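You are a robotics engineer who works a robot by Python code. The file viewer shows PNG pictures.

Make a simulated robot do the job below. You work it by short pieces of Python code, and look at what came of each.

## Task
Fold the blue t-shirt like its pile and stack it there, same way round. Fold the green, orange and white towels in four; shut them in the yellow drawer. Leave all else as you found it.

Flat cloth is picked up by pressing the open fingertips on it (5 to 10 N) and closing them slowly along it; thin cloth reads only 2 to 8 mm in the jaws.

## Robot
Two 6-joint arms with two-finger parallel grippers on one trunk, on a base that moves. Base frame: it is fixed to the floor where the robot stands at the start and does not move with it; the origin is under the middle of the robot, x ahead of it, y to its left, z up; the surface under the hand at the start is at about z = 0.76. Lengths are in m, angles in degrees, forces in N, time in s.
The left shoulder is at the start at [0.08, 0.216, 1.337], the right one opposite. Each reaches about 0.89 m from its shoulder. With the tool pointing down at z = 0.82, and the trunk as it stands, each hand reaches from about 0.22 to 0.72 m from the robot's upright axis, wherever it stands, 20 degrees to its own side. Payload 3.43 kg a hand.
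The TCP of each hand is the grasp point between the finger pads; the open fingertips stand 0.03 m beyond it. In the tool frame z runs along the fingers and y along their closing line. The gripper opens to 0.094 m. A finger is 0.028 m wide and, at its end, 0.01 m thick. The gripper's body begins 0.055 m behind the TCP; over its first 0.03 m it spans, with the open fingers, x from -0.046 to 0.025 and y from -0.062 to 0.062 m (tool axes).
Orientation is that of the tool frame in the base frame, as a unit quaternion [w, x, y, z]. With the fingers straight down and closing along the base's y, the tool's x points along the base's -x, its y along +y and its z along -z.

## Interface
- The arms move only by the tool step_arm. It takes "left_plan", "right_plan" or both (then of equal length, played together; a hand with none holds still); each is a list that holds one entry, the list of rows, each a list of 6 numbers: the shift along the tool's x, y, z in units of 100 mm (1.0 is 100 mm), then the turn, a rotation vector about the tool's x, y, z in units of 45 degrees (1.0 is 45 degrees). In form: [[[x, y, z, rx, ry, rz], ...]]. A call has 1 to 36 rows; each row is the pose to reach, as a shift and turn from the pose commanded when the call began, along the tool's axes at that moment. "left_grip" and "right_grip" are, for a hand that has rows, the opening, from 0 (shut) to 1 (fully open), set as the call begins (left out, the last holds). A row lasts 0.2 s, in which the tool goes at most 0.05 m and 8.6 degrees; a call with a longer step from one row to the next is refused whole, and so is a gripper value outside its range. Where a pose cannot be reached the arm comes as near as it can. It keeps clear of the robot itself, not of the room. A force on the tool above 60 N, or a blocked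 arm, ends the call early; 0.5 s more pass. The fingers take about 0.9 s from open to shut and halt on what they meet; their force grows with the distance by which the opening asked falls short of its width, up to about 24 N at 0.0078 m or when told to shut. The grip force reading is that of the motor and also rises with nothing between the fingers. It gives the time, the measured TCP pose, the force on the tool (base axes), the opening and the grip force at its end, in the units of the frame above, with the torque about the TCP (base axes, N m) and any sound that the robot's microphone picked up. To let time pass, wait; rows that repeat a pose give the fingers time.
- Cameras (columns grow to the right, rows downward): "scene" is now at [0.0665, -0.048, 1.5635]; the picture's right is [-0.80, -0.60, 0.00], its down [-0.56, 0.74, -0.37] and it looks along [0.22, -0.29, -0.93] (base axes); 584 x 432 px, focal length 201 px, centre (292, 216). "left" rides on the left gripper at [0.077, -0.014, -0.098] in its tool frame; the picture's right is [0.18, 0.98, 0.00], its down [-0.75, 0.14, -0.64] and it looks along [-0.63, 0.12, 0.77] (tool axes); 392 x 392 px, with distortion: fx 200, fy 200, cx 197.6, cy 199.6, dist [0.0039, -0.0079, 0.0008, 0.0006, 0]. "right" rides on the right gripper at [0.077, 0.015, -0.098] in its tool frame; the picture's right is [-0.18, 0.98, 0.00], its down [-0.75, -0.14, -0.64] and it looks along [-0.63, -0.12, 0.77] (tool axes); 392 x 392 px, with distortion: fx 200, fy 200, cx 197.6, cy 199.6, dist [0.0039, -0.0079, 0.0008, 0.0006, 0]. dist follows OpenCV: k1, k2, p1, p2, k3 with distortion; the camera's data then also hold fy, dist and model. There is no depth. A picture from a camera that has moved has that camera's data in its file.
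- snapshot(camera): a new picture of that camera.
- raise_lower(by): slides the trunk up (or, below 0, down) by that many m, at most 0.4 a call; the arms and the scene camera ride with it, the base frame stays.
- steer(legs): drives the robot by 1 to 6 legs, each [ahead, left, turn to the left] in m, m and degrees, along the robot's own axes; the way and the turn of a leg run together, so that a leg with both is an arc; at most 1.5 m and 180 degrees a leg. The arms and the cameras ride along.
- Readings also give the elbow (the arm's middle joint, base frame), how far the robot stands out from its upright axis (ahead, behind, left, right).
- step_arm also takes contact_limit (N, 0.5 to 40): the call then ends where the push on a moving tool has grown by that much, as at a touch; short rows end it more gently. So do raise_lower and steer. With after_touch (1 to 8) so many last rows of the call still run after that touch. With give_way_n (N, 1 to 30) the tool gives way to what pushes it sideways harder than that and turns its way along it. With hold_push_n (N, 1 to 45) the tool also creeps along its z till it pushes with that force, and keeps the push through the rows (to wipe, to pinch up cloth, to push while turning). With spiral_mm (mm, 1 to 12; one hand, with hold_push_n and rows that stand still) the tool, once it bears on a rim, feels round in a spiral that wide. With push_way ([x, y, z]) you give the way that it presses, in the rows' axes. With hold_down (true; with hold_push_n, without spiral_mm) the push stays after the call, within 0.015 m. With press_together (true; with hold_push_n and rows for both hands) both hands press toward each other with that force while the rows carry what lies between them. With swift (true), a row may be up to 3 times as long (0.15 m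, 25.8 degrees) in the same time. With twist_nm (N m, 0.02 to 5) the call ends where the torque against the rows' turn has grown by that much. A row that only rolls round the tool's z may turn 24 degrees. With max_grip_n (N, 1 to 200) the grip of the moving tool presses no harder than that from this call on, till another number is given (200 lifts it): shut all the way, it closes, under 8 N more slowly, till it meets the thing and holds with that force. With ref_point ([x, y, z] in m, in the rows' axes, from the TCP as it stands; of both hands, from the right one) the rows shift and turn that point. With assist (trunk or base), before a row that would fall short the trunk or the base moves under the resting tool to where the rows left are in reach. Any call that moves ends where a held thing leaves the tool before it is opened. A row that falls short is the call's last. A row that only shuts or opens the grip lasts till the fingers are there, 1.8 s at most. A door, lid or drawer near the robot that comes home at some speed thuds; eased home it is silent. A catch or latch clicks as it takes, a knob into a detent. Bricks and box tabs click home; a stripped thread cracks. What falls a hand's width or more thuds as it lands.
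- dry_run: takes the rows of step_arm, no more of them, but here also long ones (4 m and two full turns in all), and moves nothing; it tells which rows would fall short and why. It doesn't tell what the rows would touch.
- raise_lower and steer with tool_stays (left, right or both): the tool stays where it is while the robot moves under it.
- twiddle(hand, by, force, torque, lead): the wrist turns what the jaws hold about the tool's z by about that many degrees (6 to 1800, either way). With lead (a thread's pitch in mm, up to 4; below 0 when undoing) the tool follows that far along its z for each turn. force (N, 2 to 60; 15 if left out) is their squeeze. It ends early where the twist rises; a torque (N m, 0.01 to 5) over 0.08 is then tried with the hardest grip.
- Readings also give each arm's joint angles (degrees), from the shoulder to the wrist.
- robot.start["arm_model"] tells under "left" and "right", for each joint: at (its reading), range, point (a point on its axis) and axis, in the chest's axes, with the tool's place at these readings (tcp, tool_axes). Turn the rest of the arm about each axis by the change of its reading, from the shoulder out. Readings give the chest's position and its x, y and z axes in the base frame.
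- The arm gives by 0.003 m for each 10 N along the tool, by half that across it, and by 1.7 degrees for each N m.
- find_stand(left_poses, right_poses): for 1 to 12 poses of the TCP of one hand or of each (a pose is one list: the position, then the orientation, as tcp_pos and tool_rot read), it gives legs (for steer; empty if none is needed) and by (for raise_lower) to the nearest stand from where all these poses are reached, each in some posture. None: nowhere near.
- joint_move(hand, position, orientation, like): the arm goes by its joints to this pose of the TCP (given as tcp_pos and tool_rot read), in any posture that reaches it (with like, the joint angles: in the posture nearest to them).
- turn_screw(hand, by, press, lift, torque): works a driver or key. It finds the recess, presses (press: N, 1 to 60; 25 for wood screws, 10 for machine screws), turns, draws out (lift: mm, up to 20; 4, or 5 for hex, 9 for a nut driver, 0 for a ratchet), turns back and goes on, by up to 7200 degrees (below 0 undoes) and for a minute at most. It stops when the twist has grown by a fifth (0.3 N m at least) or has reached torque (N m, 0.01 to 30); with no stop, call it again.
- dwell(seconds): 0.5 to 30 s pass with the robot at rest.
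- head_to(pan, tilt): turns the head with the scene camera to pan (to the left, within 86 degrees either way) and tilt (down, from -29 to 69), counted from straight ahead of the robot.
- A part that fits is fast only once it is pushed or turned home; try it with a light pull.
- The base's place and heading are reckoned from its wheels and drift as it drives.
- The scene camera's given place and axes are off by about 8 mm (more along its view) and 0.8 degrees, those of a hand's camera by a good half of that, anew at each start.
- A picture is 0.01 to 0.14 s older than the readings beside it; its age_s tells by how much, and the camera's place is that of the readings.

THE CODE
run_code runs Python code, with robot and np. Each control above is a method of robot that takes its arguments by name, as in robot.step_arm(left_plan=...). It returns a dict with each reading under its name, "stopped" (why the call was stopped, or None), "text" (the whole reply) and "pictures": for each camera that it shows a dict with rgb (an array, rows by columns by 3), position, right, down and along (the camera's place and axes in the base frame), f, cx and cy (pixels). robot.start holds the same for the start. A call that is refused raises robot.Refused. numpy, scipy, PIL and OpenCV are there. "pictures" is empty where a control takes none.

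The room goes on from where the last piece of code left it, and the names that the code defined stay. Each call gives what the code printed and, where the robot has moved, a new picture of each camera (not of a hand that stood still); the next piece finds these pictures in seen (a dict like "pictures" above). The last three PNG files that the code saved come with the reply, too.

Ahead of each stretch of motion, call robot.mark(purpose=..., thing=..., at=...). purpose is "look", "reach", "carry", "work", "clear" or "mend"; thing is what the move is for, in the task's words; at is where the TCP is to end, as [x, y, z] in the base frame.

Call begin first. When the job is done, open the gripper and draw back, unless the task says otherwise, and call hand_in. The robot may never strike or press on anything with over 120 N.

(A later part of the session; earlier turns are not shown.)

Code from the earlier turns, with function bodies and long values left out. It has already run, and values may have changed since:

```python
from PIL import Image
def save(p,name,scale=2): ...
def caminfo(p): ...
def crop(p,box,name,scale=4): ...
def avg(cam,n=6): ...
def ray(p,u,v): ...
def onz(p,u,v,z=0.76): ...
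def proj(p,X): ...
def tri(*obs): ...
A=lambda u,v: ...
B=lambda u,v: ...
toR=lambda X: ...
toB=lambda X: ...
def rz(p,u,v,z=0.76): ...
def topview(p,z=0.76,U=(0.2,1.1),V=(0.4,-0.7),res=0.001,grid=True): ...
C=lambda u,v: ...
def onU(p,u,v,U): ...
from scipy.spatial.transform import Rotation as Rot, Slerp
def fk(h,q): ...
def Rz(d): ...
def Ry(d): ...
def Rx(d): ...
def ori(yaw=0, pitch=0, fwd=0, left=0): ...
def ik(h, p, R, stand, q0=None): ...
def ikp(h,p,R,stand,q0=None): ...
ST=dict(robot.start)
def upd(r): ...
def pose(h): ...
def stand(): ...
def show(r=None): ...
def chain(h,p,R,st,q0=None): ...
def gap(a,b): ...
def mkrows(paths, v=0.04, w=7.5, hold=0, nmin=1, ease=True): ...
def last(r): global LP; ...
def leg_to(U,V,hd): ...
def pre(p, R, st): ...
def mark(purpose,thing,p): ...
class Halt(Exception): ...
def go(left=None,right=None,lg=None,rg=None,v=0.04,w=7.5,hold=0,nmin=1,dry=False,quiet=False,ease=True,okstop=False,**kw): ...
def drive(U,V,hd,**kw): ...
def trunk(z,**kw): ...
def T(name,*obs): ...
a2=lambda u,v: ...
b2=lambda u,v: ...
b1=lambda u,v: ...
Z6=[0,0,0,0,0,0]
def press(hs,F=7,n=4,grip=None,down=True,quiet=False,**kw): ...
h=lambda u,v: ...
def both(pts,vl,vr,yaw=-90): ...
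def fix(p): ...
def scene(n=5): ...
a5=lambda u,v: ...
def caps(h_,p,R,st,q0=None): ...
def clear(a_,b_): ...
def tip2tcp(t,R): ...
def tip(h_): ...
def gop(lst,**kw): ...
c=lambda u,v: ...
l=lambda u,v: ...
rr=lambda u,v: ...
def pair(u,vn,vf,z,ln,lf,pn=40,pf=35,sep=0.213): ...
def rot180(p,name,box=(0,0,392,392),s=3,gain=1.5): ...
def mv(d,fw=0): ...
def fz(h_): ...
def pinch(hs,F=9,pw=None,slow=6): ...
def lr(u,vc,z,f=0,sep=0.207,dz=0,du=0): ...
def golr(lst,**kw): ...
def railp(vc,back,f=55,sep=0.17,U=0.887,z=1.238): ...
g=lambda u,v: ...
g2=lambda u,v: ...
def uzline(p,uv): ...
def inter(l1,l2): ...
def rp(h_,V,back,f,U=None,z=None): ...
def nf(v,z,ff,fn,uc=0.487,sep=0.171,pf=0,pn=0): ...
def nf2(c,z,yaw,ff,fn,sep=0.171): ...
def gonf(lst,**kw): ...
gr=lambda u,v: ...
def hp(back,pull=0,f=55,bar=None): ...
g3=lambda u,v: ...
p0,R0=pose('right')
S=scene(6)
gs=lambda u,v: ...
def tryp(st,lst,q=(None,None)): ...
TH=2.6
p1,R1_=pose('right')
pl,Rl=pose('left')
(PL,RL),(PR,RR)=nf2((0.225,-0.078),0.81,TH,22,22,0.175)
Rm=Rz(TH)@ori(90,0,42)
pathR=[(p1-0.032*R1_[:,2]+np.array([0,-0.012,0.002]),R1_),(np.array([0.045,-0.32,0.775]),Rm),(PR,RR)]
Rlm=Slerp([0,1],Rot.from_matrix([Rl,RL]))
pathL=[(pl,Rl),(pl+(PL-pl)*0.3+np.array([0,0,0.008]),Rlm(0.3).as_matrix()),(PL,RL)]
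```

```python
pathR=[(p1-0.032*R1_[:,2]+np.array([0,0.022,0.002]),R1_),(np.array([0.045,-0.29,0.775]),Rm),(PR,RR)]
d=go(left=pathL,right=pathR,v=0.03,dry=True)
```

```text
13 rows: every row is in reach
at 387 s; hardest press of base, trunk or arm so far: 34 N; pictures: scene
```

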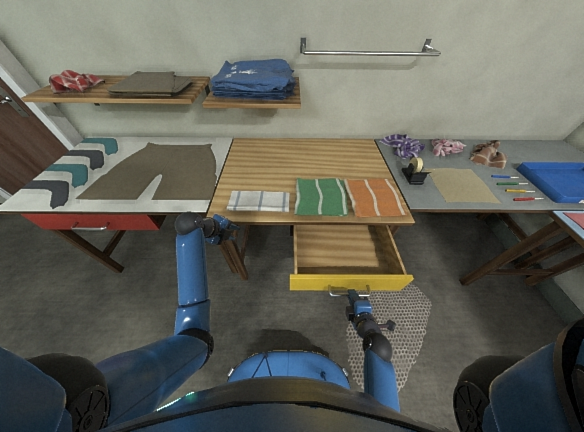

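```python
print(stand(),pose('right')[0],ST['right_opening'])
mark('clear','yellow drawer',PR)
r=upd(robot.step_arm(right_plan=[[Z6]],right_grip=0.38));show(r)
p1,R1_=pose('right')
pathR=[(p1-0.03*R1_[:,2]+np.array([0,0.024,0.002]),R1_),(np.array([0.043,-0.29,0.778]),Rm),(PR,RR)]
go(left=pathL,right=pathR,v=0.03,lg=0.7)
```

```text
[-0.3291 -0.1032  2.6297  1.2002] [ 0.0407 -0.3263  0.6809] 0.0118
  > right joints allow a turn about the tool's z of: [0.0, 0.0]
  > hardest press of base, trunk or arm so far: 34 N
  > stops so far: 1, the hardest at 74 N
t 388.2 stand [-0.331 -0.103  2.618  1.2  ] out [0.61, 0.34, 0.38, 0.35]
l [0.225 0.146 0.806] z [ 0.48 -0.28 -0.83] y [ 0.72 -0.42  0.56] F [-0.5 -1.8  0.2] open 0.0322 gf 0.1 q [  10   11    0  109   22  -93 -126]
r [ 0.04  -0.327  0.682] z [ 0.82  0.05 -0.57] y [-0.57 -0.03 -0.82] F [ 2.1 -1.9  1.3] open 0.0358 gf 0.0 q [  14  -38    0  117   28  -28 -123]
  > left joints allow a turn about the tool's z of: [90.0, -240.0]
  > right joints allow a turn about the tool's z of: [240.0, -90.0]
  > hardest press of base, trunk or arm so far: 34 N
  > stops so far: 1, the hardest at 74 N
t 391.4 stand [-0.331 -0.103  2.618  1.2  ] out [0.6, 0.34, 0.38, 0.35]
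l [0.21  0.008 0.838] z [ 0.37  0.02 -0.93] y [0.93 0.04 0.37] F [ 0.9 -1.6  1.1] open 0.0662 gf 0.1 q [ -18   16    0  112   -7 -107  -75]
r [ 0.212 -0.163  0.838] z [ 0.37  0.02 -0.93] y [-0.93 -0.04 -0.37] F [-1.2 -0.6  0.8] open 0.0358 gf 0.0 q [ -19   16    0  113   -7 -108  -74]
at 391 s; hardest press of base, trunk or arm so far: 34 N; pictures: scene, right, left
```

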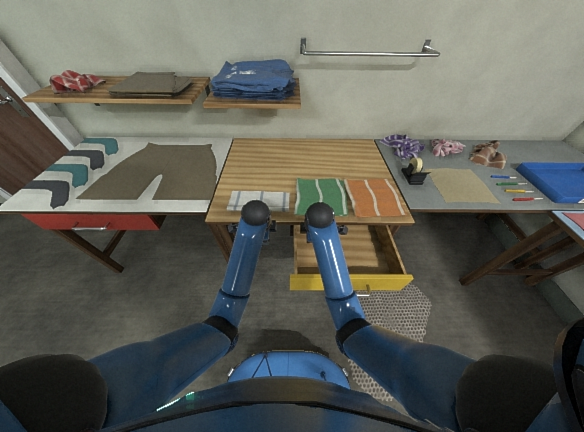

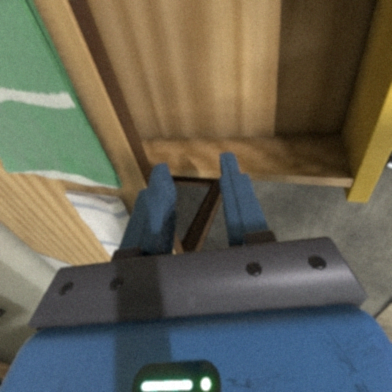

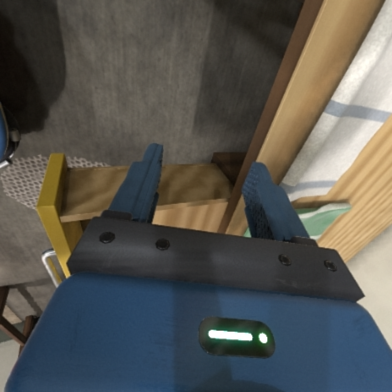

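```python
R3=avg('right',3);L3=avg('left',3)
def onV(p,u,v,V):
    o,d=ray(p,u,v);o=toR(o);d=toR(d);return o+d*(V-o[1])/d[1]
for nm,(u,v),V in [('bot back',(141,139),-0.113),('bot front',(344,134),-0.122),('top back',(180,178),-0.115),('top front',(352,178),-0.122)]:
    print(nm,onV(R3,u,v,V).round(3))
T('inner front top corner',(R3,352,178),gs(180,548))
rot180(R3,'or.png',s=2,gain=1.3)
mark('reach','green towel',[0.5,-0.222,0.80])
trunk(1.305)
drive(-0.155,-0.255,2.6)
S=scene(4);save(S,'s.png',2)
Image.fromarray(topview(S,0.765,U=(0.25,0.75),V=(0.05,-0.7),res=0.0007)).save('tv.png')
```

```text
bot back [ 0.393 -0.113  0.663]
bot front [ 0.102 -0.122  0.65 ]
top back [ 0.271 -0.115  0.76 ]
top front [ 0.106 -0.122  0.742]
inner front top corner [ 0.103 -0.12   0.736] [0.0021, 0.0021]
  > hardest press of base, trunk or arm so far: 34 N
  > stops so far: 1, the hardest at 74 N
t 393.2 stand [-0.331 -0.103  2.624  1.305] out [0.6, 0.34, 0.38, 0.35]
l [0.211 0.009 0.942] z [ 0.37  0.02 -0.93] y [0.93 0.04 0.37] F [-1.9 -1.   0.8] open 0.0662 gf 0.1 q [ -18   16    0  112   -7 -107  -75]
r [ 0.212 -0.163  0.942] z [ 0.37  0.02 -0.93] y [-0.93 -0.04 -0.37] F [0.7 0.7 0.4] open 0.0358 gf 0.0 q [ -19   16    0  112   -7 -107  -74]
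  > hardest press of base, trunk or arm so far: 34 N
  > stops so far: 1, the hardest at 74 N
t 396.0 stand [-0.157 -0.248  2.733  1.306] out [0.6, 0.39, 0.35, 0.36]
l [ 0.39  -0.145  0.945] z [ 0.38  0.02 -0.93] y [0.93 0.04 0.38] F [-1.2 -0.   1. ] open 0.0662 gf 0.0 q [ -19   17    0  110   -8 -107  -74]
r [ 0.392 -0.317  0.944] z [ 0.37  0.02 -0.93] y [-0.93 -0.04 -0.37] F [1.3 0.2 1.1] open 0.0358 gf 0.1 q [ -17   16    0  112   -6 -107  -75]
at 396 s; hardest press of base, trunk or arm so far: 34 N; pictures: scene, right, left, or.png, s.png, tv.png
```

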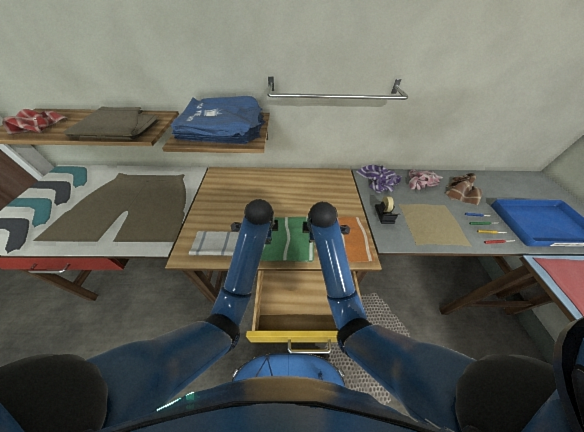

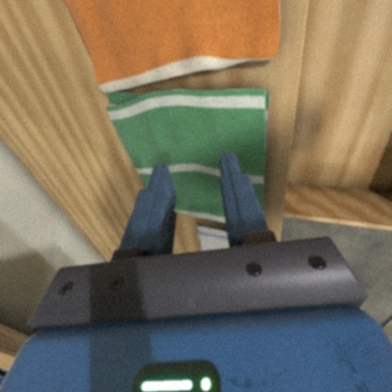

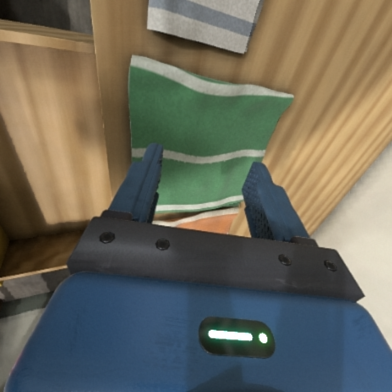

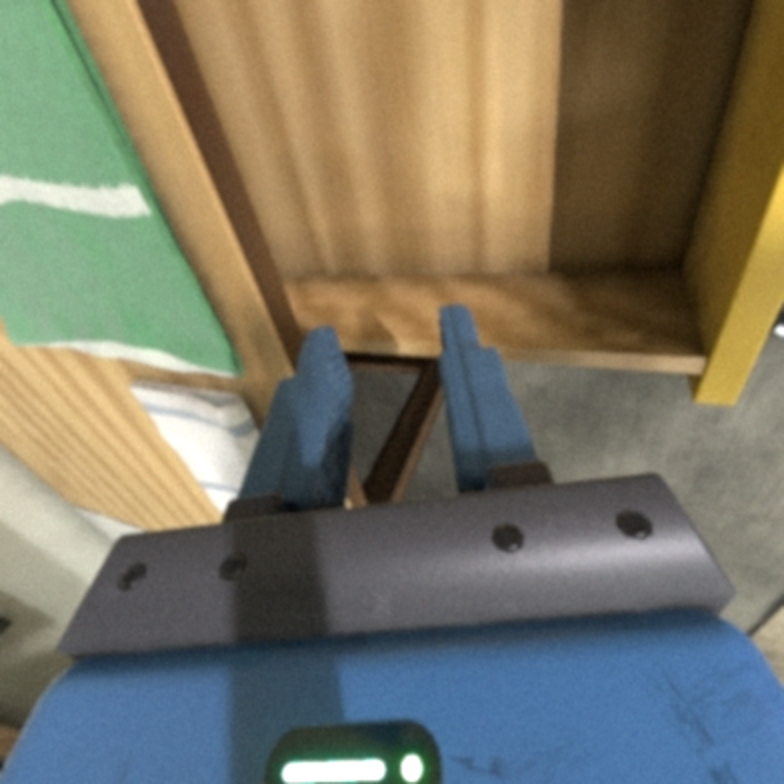

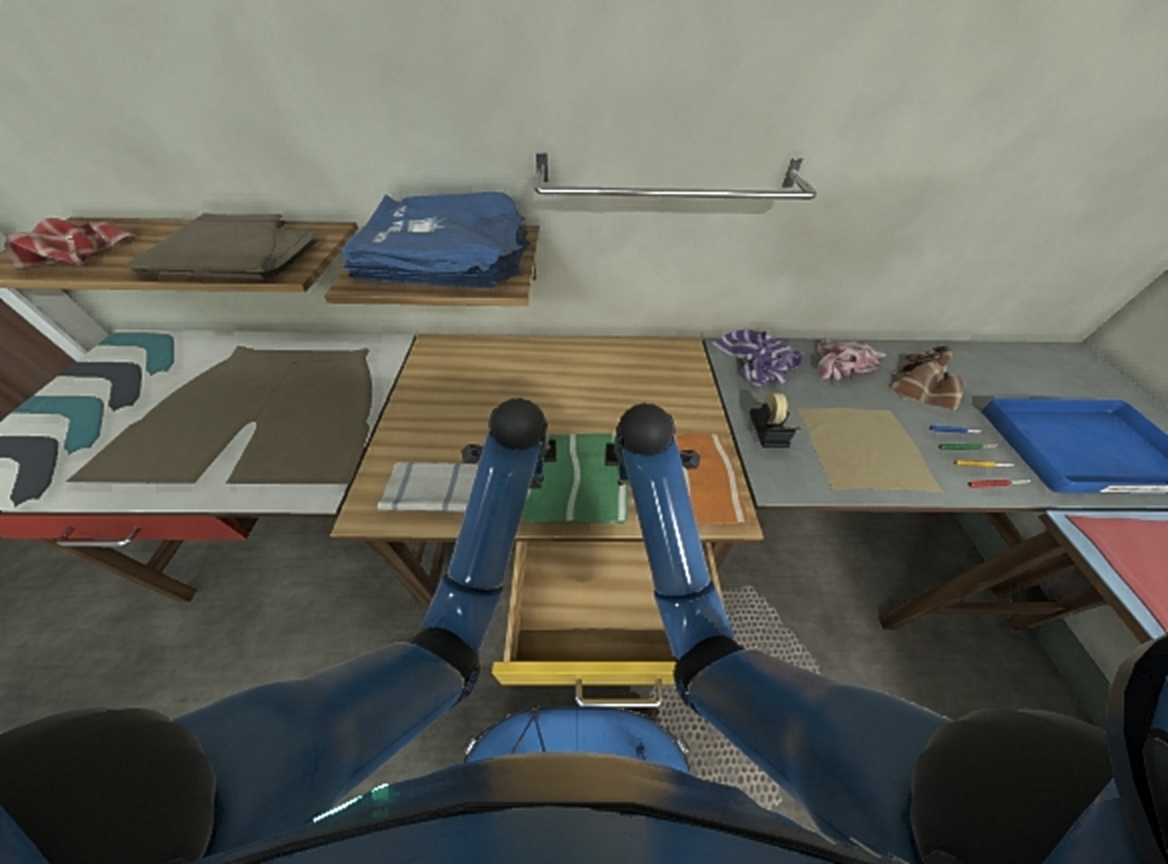

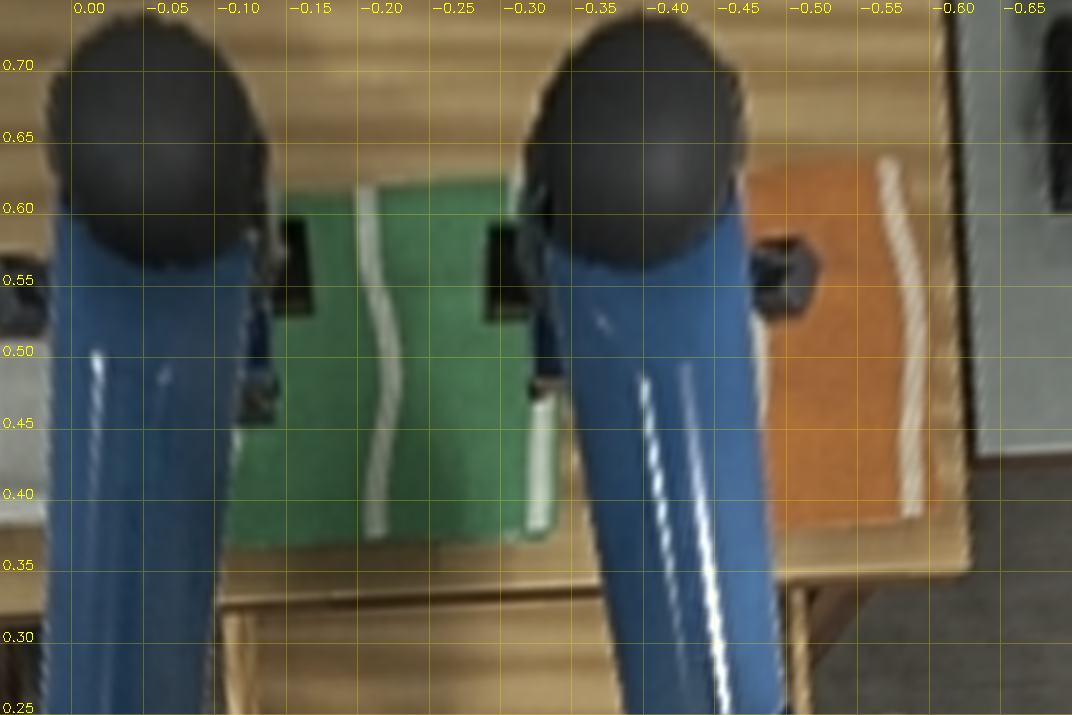

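```python
L3=avg('left',3);R3=avg('right',3)
a=topview(L3,0.767,U=(0.3,0.7),V=(0.0,-0.42),res=0.0007);b=topview(R3,0.767,U=(0.3,0.7),V=(0.0,-0.42),res=0.0007)
Image.fromarray(np.hstack([a,b])).save('tv.png')
```

```text
at 396 s; hardest press of base, trunk or arm so far: 34 N; pictures: tv.png
```

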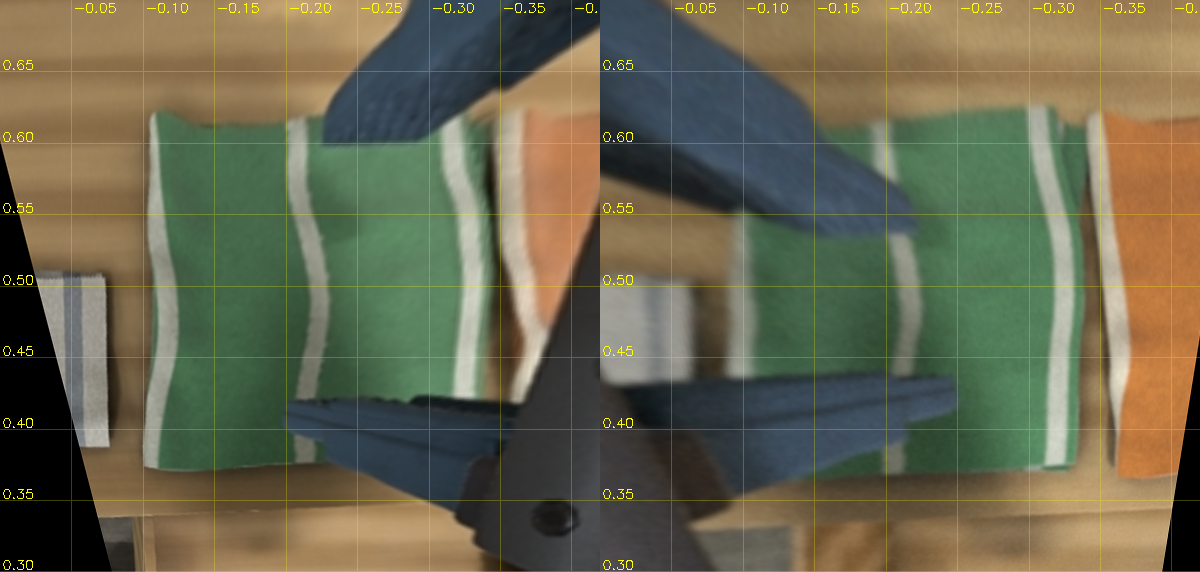

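```python
sep=0.172;TH=2.7
mark('reach','green towel',[0.495,-0.221,0.795])
gonf([((0.48,-0.222),0.83,TH,5,5,sep),((0.495,-0.221),0.79,TH,0,0,sep),((0.495,-0.221),0.775,TH,0,0,sep)],v=0.025,lg=0.72,rg=0.72)
pinch(['left','right'])
L3=avg('left',2);R3=avg('right',2)
rot180(L3,'ol.png',box=(60,40,340,260),s=3,gain=1.4);rot180(R3,'or.png',box=(60,40,340,260),s=3,gain=1.3)
```

```text
> left joints allow a turn about the tool's z of: [90.0, -250.0]
  > right joints allow a turn about the tool's z of: [250.0, -90.0]
  > hardest press of base, trunk or arm so far: 34 N
  > stops so far: 1, the hardest at 74 N
t 399.0 stand [-0.156 -0.247  2.733  1.306] out [0.7, 0.39, 0.35, 0.36]
l [ 0.492 -0.136  0.802] z [-0. -0. -1.] y [ 1.    0.05 -0.  ] F [-0.9 -2.4  0.9] open 0.0662 gf 0.2 q [-13  43   0  43   0 -86 -77]
r [ 0.5   -0.308  0.803] z [ 0. -0. -1.] y [-1.   -0.05 -0.  ] F [ 0.2 -0.3  1.8] open 0.0678 gf 0.1 q [-12  42   0  44   0 -86 -78]
press [(9.3, np.float64(0.7968)), (8.9, np.float64(0.7979))]
slow 406.4 [(0.0242, 3.8), (0.0226, 4.4)]
  > left joints allow a turn about the tool's z of: [90.0, -250.0]
  > right joints allow a turn about the tool's z of: [250.0, -90.0]
  > hardest press of base, trunk or arm so far: 34 N
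  > stops so far: 1, the hardest at 74 N
t 407.7 stand [-0.159 -0.248  2.728  1.306] out [0.7, 0.39, 0.35, 0.37]
l [ 0.493 -0.136  0.797] z [ 0.01  0.   -1.  ] y [1.   0.05 0.01] F [ 0.4 -1.1  9.3] open 0.0133 gf 23.8 q [-13  43   0  41  -1 -84 -77]
r [ 0.501 -0.307  0.798] z [ 0.  0. -1.] y [-1.   -0.04 -0.  ] F [-0.2  1.   8.9] open 0.0128 gf 23.5 q [-12  43   0  40   0 -84 -77]
at 408 s; hardest press of base, trunk or arm so far: 34 N; pictures: scene, right, left, ol.png, or.png
```

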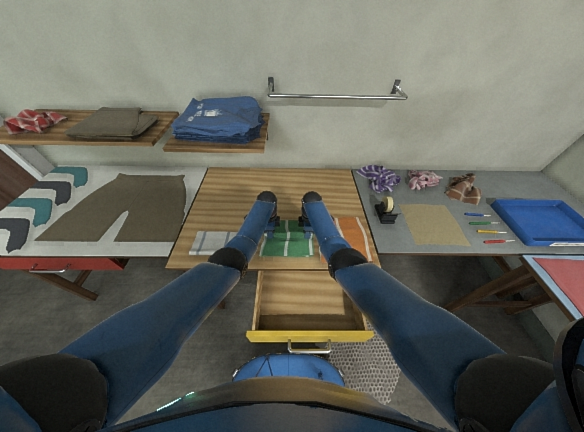

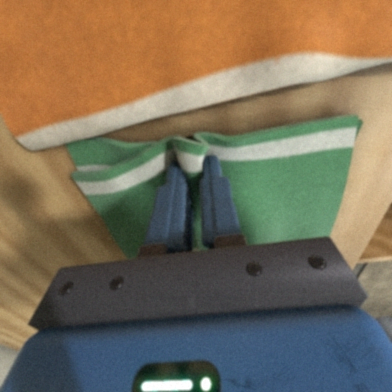

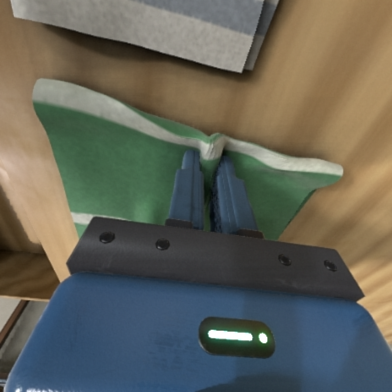

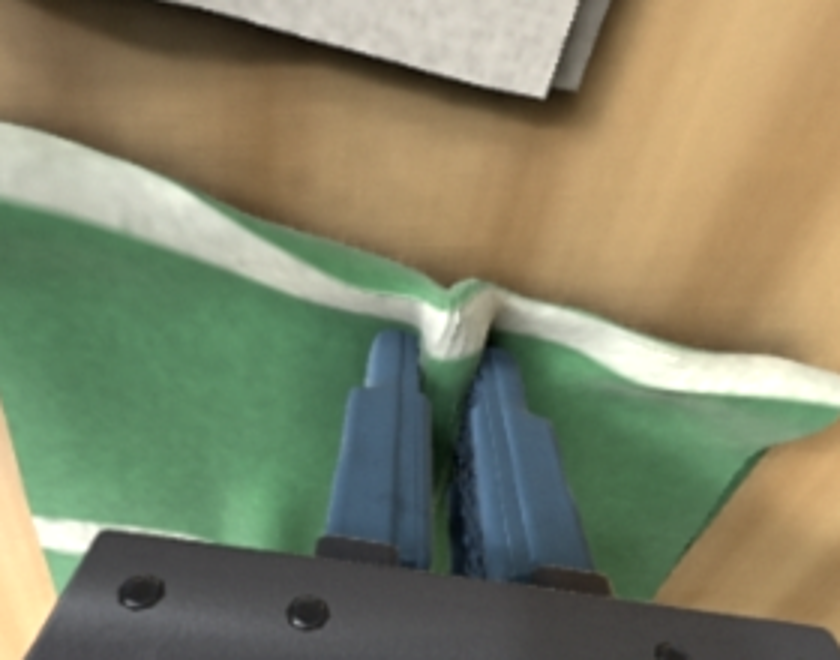

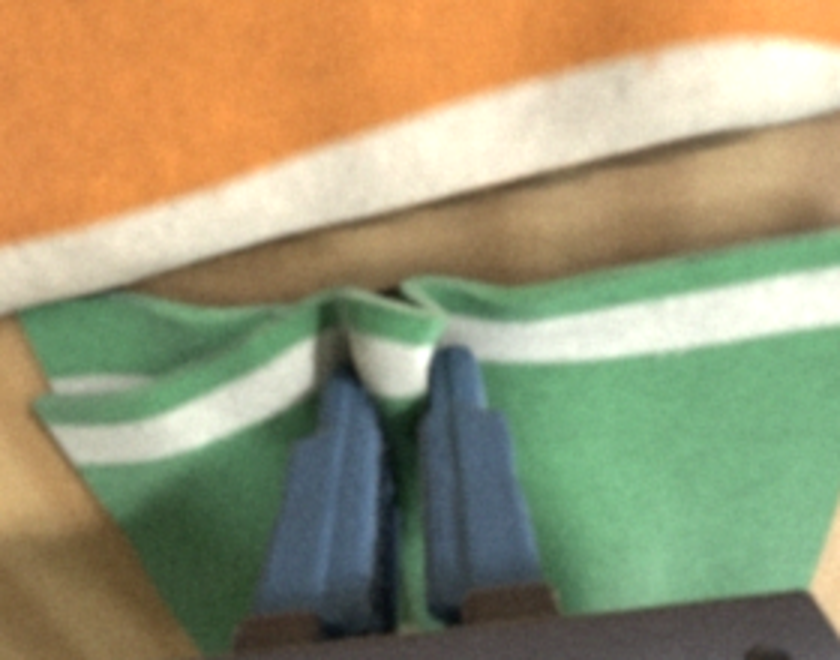

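```python
mark('work','green towel',[0.47,-0.225,0.93])
gonf([((0.497,-0.2215),0.82,TH,2,2,sep),((0.492,-0.2215),0.90,TH,12,12,sep+0.002)],v=0.015)
L3=avg('left',2);R3=avg('right',2)
rot180(L3,'ol.png',box=(20,20,372,280),s=3,gain=1.4);rot180(R3,'or.png',box=(20,20,372,280),s=3,gain=1.3)
S=scene(3);crop(S,(200,150,400,370),'c.png',5)
```

```text
> left joints allow a turn about the tool's z of: [90.0, -250.0]
  > right joints allow a turn about the tool's z of: [240.0, -90.0]
  > hardest press of base, trunk or arm so far: 34 N
  > stops so far: 1, the hardest at 74 N
t 410.1 stand [-0.156 -0.247  2.728  1.306] out [0.68, 0.39, 0.35, 0.37]
l [ 0.483 -0.134  0.924] z [ 0.2   0.   -0.98] y [0.98 0.04 0.2 ] F [-1.7 -4.5 -1.7] open 0.0122 gf 22.4 q [ -14   34    0   80   -3 -103  -77]
r [ 0.489 -0.309  0.924] z [ 0.2   0.01 -0.98] y [-0.98 -0.05 -0.2 ] F [-0.1  3.8 -0.6] open 0.0125 gf 20.3 q [ -14   33    0   81   -2 -103  -78]
at 412 s; hardest press of base, trunk or arm so far: 34 N; pictures: scene, right, left, ol.png, or.png, c.png
```

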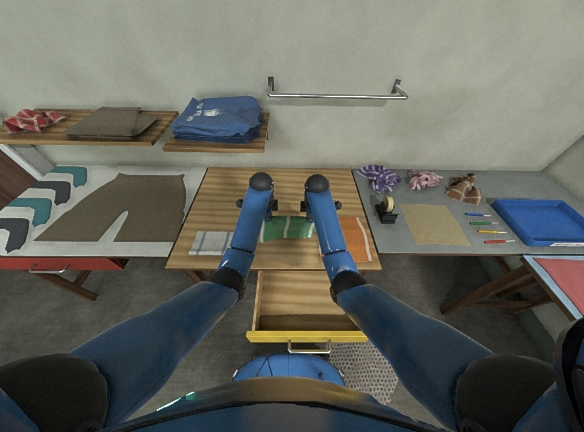

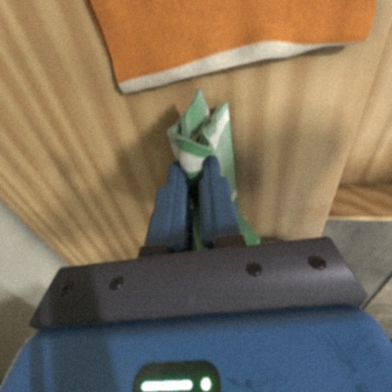

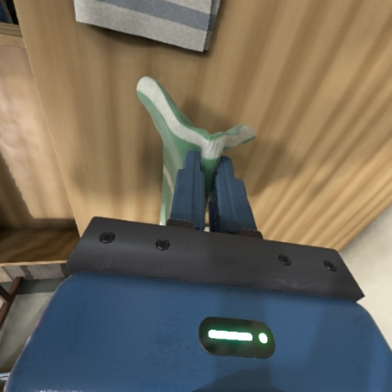

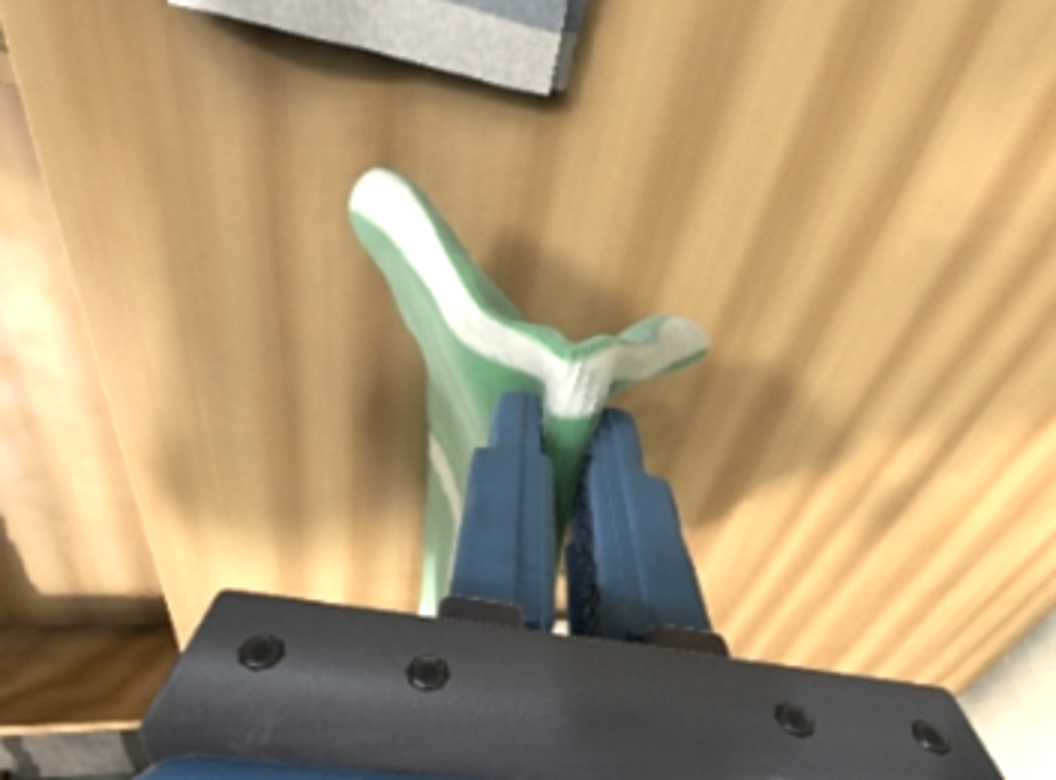

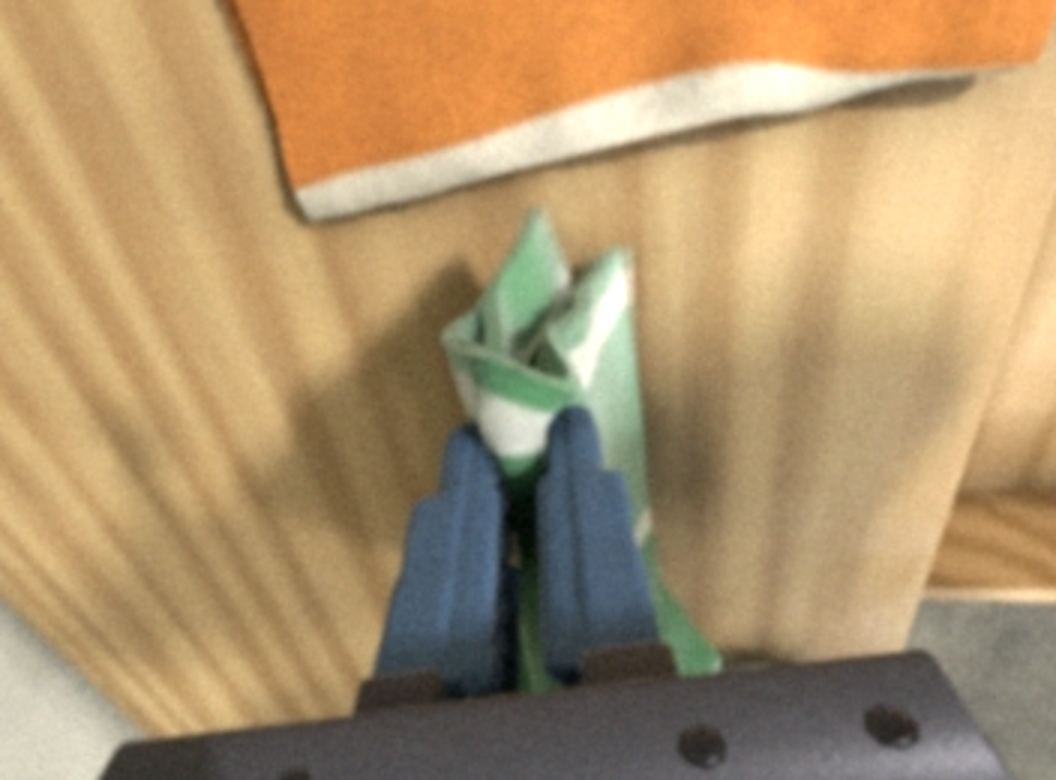

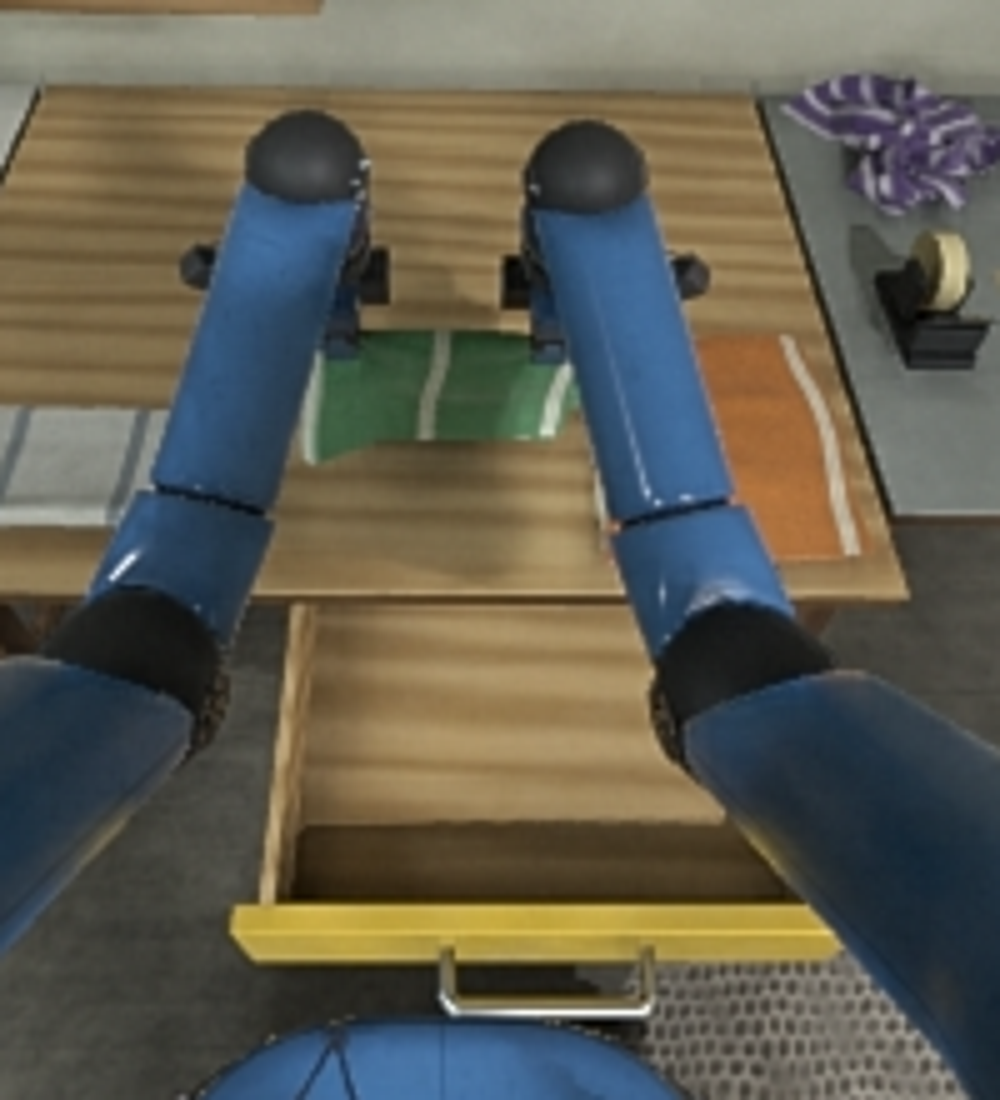

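```python
T('near left corner',(L3,20+372/3,20+178/3),(S,200+312/5,150+460/5))
T('near right corner',(R3,20+628/3,20+250/3),(S,200+552/5,150+436/5))
print(tip('left'),tip('right'))
sep=0.171
def dp(U,z,f,V=-0.391): return ((U,V-(0.27-U)*0.046),z,TH,f,f,sep)
A=[((0.38,-0.30),0.905,TH,22,22,sep),dp(0.29,0.885,28),dp(0.255,0.835,37),dp(0.258,0.78,45)]
B=[dp(0.295,0.738,48),dp(0.272,0.69,38),dp(0.24,0.662,28)]
d=gonf(A+B,v=0.025,dry=True)
tryp(tuple(stand()),A+B)
```

```text
near left corner [ 0.449 -0.107  0.781] [0.0009, 0.0009]
near right corner [ 0.479 -0.325  0.794] [0.0004, 0.0004]
[ 0.4892 -0.1343  0.8943] [ 0.495  -0.3084  0.8944]
23 rows: left hand would fall short: row 16, 17 (row 16: the arm would meet the robot's body; short by 0.004 m and 1.0 degrees; another posture of the arm reaches the last pose; with assist the robot looks for a place from which the rows are in reach)
((0.38, -0.3), 0.905, 2.7, 22, 22, 0.171) L [ -30.   17.    0.  108.  -11. -106.  -65.] 0.000 R [  -8.   10.    0.  119.   -3. -106.  -83.] 0.000
((0.29, -0.39008000000000004), 0.885, 2.7, 28, 28, 0.171) L [ -50.   10.    0.  112.  -21. -102.  -49.] 0.000 R [  8. -11.   0. 135.   4. -97. -96.] 0.000
((0.255, -0.39169000000000004), 0.835, 2.7, 37, 37, 0.171) L [-58.  -0.   0. 111. -31. -89. -37.] 0.000 R [  11.  -27.    0.  133.    7.  -71. -101.] 0.000
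((0.258, -0.391552), 0.78, 2.7, 45, 45, 0.171) L [-61.  -3.   0. 101. -40. -76. -26.] 0.000 R [  12.  -31.    0.  122.   11.  -47. -106.] 0.000
((0.295, -0.38985000000000003), 0.738, 2.7, 48, 48, 0.171) L [-57.  -0.   0.  88. -44. -65. -22.] 0.000 R [  10.  -25.    0.  110.   12.  -38. -107.] 0.000
((0.272, -0.39090800000000003), 0.69, 2.7, 38, 38, 0.171) L [-56.   1.   0.  83. -34. -65. -24.] 0.000 R [  10.  -23.    0.  105.    9.  -44. -104.] 0.000
((0.24, -0.39238), 0.662, 2.7, 28, 28, 0.171) L [-56.   1.   0.  82. -25. -68. -28.] 0.000 R [  10.  -23.    0.  103.    6.  -53. -102.] 0.000
at 412 s; hardest press of base, trunk or arm so far: 34 N; pictures: scene
```

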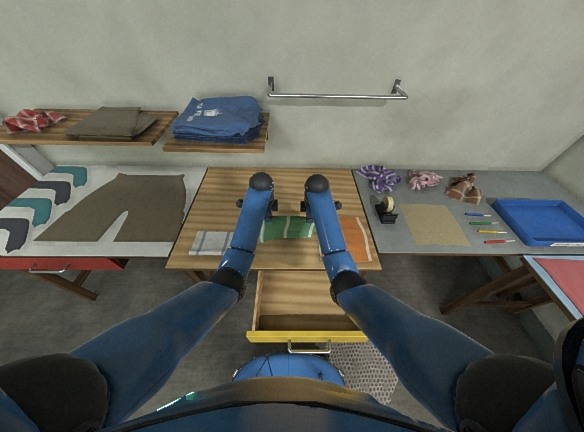

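```python
mark('carry','green towel',[0.23,-0.39,0.69])
gonf([((0.38,-0.21),0.905,TH,22,22,sep),((0.275,-0.195),0.885,TH,30,30,sep)],v=0.03)
drive(-0.143,-0.452,2.7)
S=scene(4);save(S,'s.png',2)
Image.fromarray(topview(S,0.728,U=(0.0,0.6),V=(0.0,-0.7),res=0.0007)).save('tv.png')
```

```text
> left joints allow a turn about the tool's z of: [100.0, -240.0]
  > right joints allow a turn about the tool's z of: [230.0, -110.0]
  > hardest press of base, trunk or arm so far: 34 N
  > stops so far: 1, the hardest at 74 N
t 414.8 stand [-0.157 -0.247  2.733  1.306] out [0.44, 0.39, 0.35, 0.37]
l [ 0.255 -0.11   0.911] z [ 0.5   0.03 -0.87] y [0.87 0.04 0.5 ] F [-1.6 -1.8 -0.3] open 0.0114 gf 20.4 q [-22 -11   0 134 -11 -96 -72]
r [ 0.264 -0.282  0.91 ] z [ 0.5   0.02 -0.86] y [-0.86 -0.04 -0.5 ] F [0.3 0.6 1.5] open 0.0123 gf 20.2 q [-35  -6   0 129 -16 -98 -61]
  > hardest press of base, trunk or arm so far: 34 N
  > stops so far: 1, the hardest at 74 N
t 417.4 stand [-0.146 -0.448  3.132  1.307] out [0.44, 0.39, 0.33, 0.36]
l [ 0.267 -0.311  0.911] z [ 0.5   0.03 -0.87] y [0.87 0.04 0.5 ] F [-2.5 -1.8  1.5] open 0.0114 gf 20.5 q [-23 -10   0 134 -12 -96 -72]
r [ 0.277 -0.483  0.911] z [ 0.5   0.03 -0.86] y [-0.86 -0.05 -0.5 ] F [-0.5 -0.3  0.9] open 0.0123 gf 20.0 q [-34  -6   0 129 -16 -97 -61]
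at 418 s; hardest press of base, trunk or arm so far: 34 N; pictures: scene, right, left, s.png, tv.png
```

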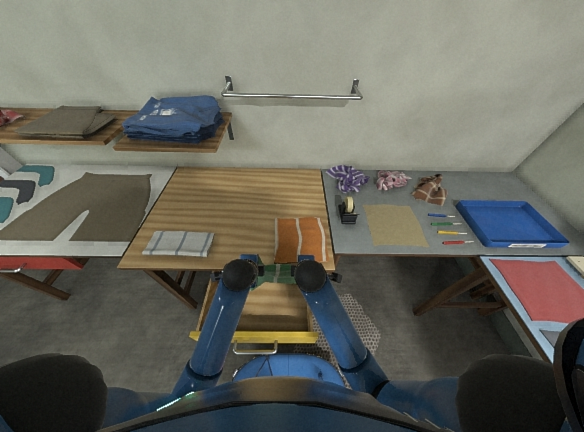

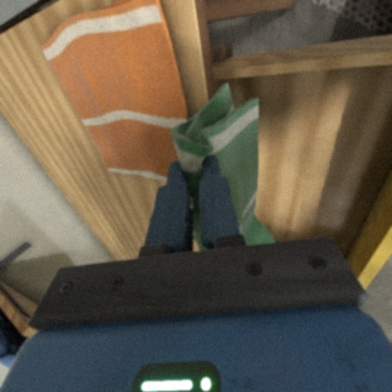

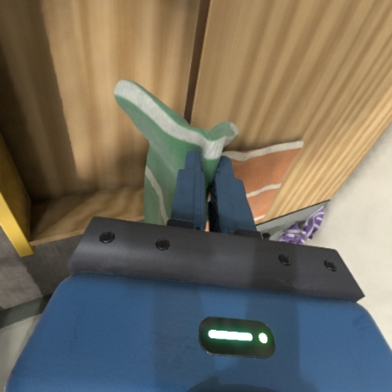

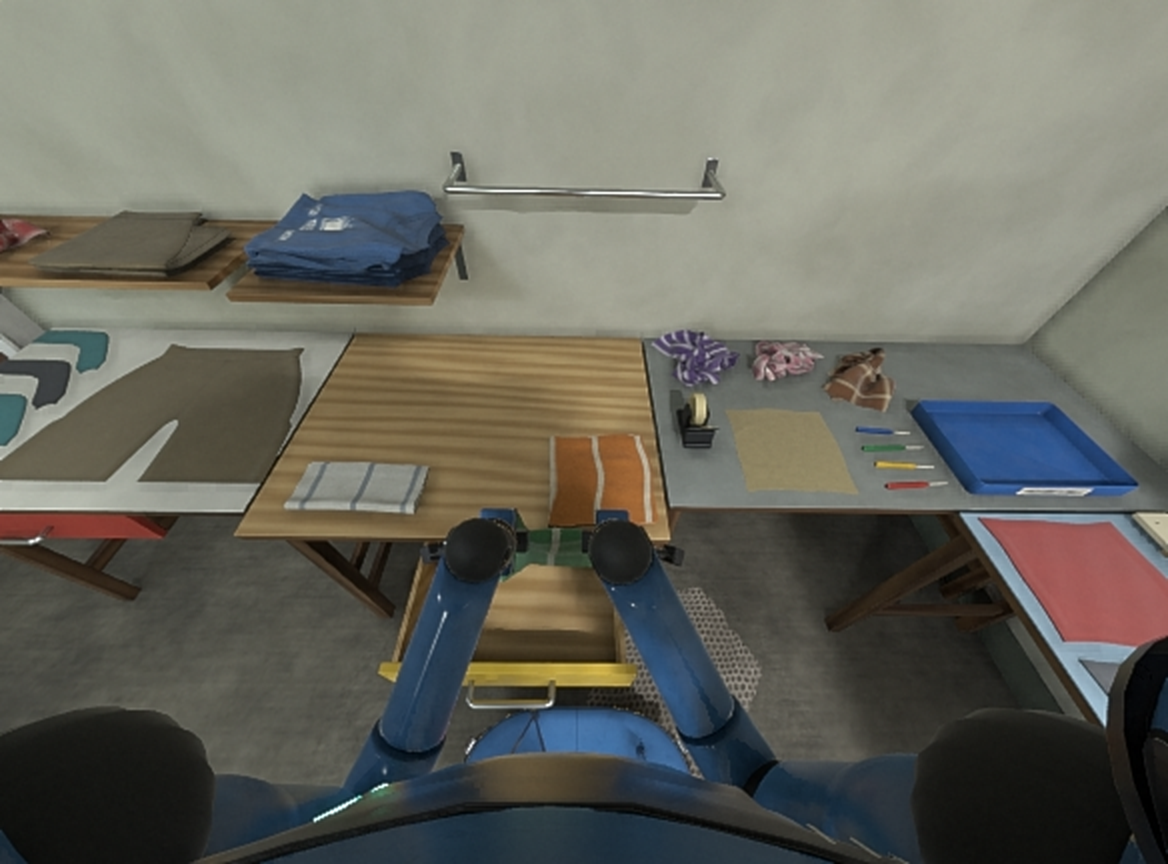

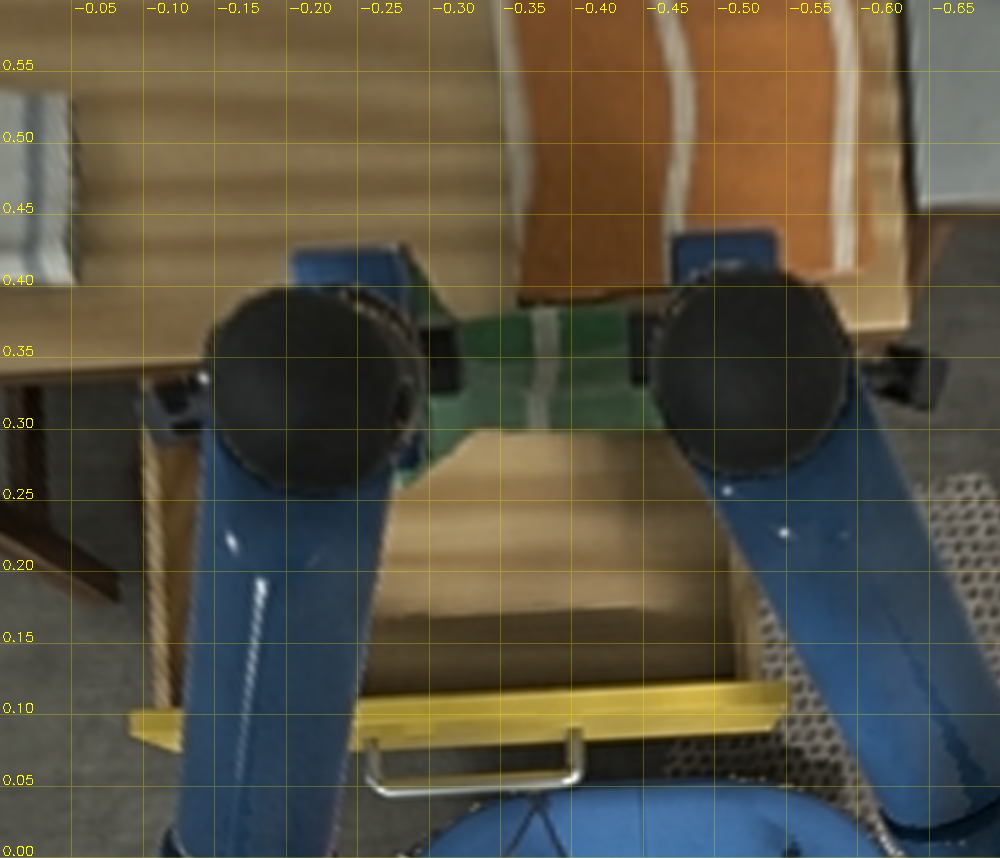

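```python
L3=avg('left',3);R3=avg('right',3)
a=topview(R3,0.728,U=(0.05,0.45),V=(-0.3,-0.62),res=0.0007);b=topview(R3,0.76,U=(0.05,0.45),V=(-0.3,-0.62),res=0.0007)
Image.fromarray(np.clip(np.hstack([a,b])*1.3,0,255).astype(np.uint8)).save('tv.png')
print('edge L',rz(L3,197,0),rz(L3,184,120),'edge R',rz(R3,196,0),rz(R3,208,95))
print('edge S',rz(S,237/2,537/2),rz(S,670/2,540/2))
T('near left',(L3,120,86),(S,506/2,577/2))
crop(S,(200,230,360,360),'c.png',6)
```

```text
edge L [ 0.3257 -0.209   0.76  ] [ 0.336 -0.32   0.76 ] edge R [ 0.3502 -0.5801  0.76  ] [ 0.3472 -0.4977  0.76  ]
edge S [0.3076 0.2773 0.76  ] [ 0.3533 -0.6297  0.76  ]
near left [ 0.261 -0.293  0.746] [0.0, 0.0]
at 418 s; hardest press of base, trunk or arm so far: 34 N; pictures: tv.png, c.png
```

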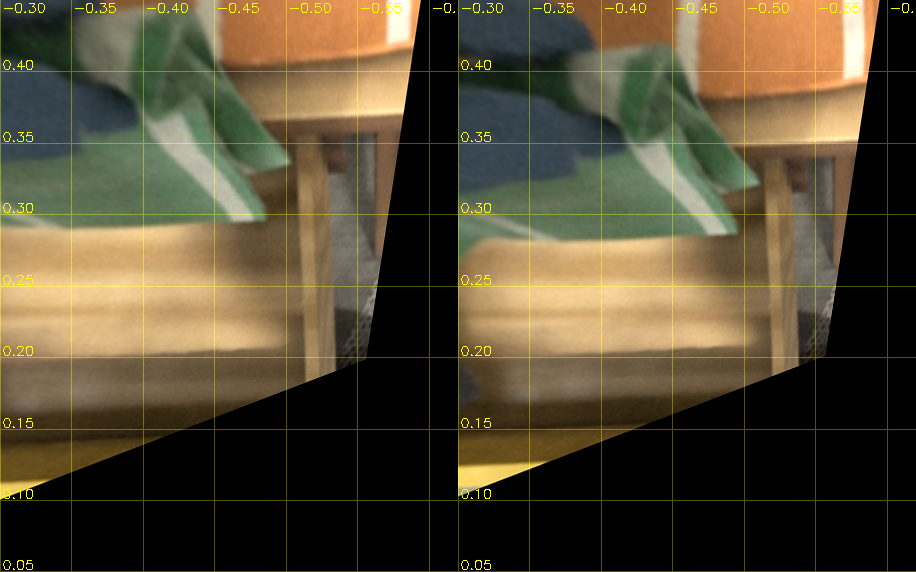

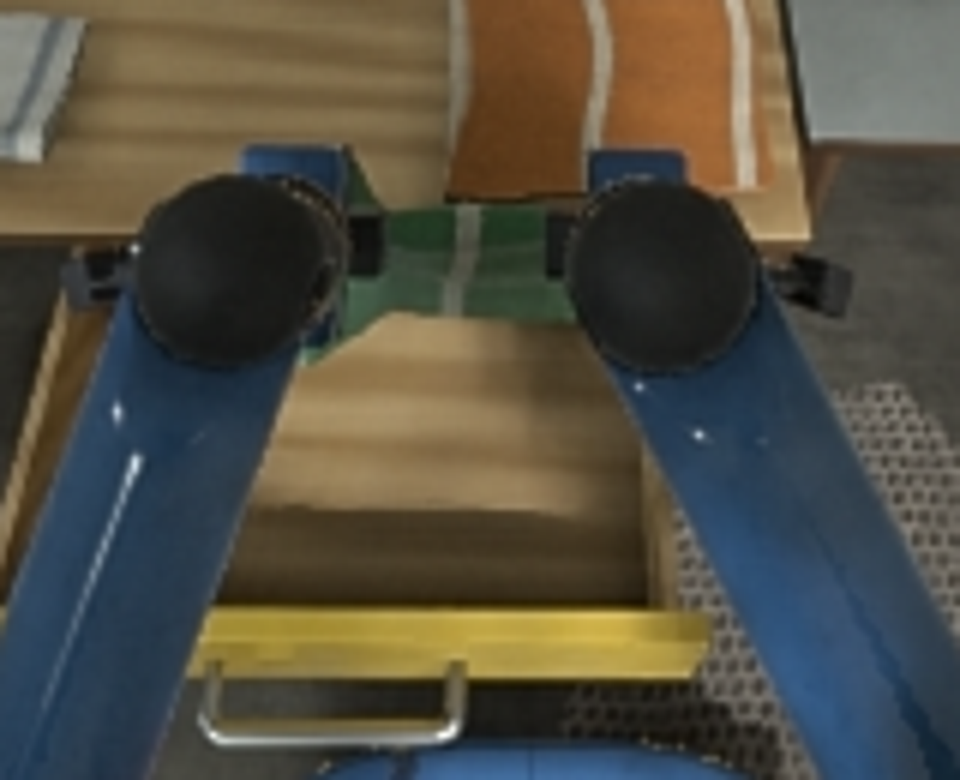

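```python
TH=3.0
def dp(U,z,f,V=-0.384): return ((U,V-(0.27-U)*0.052),z,TH,f,f,sep)
gonf([dp(0.258,0.835,38),dp(0.262,0.782,46),dp(0.297,0.75,49)],v=0.02)
L3=avg('left',2);R3=avg('right',2)
rot180(L3,'ol.png',box=(20,20,372,280),s=3,gain=1.6);rot180(R3,'or.png',box=(20,20,372,280),s=3,gain=1.5)
S=scene(3);crop(S,(200,230,360,360),'c.png',6)
```

```text
> left joints allow a turn about the tool's z of: [110.0, -220.0]
  > right joints allow a turn about the tool's z of: [200.0, -140.0]
  > hardest press of base, trunk or arm so far: 34 N
  > stops so far: 1, the hardest at 74 N
t 420.9 stand [-0.146 -0.447  3.144  1.307] out [0.45, 0.39, 0.34, 0.36]
l [ 0.27  -0.299  0.77 ] z [ 0.75  0.04 -0.66] y [0.66 0.04 0.75] F [-0.9 -1.5  0.2] open 0.0112 gf 20.0 q [-25 -23   0 110 -27 -44 -53]
r [ 0.279 -0.469  0.77 ] z [ 0.75  0.04 -0.66] y [-0.66 -0.03 -0.75] F [-0.5 -0.7  0.8] open 0.0122 gf 20.0 q [-43 -15   0 104 -38 -56 -34]
at 421 s; hardest press of base, trunk or arm so far: 34 N; pictures: scene, right, left, ol.png, or.png, c.png
```

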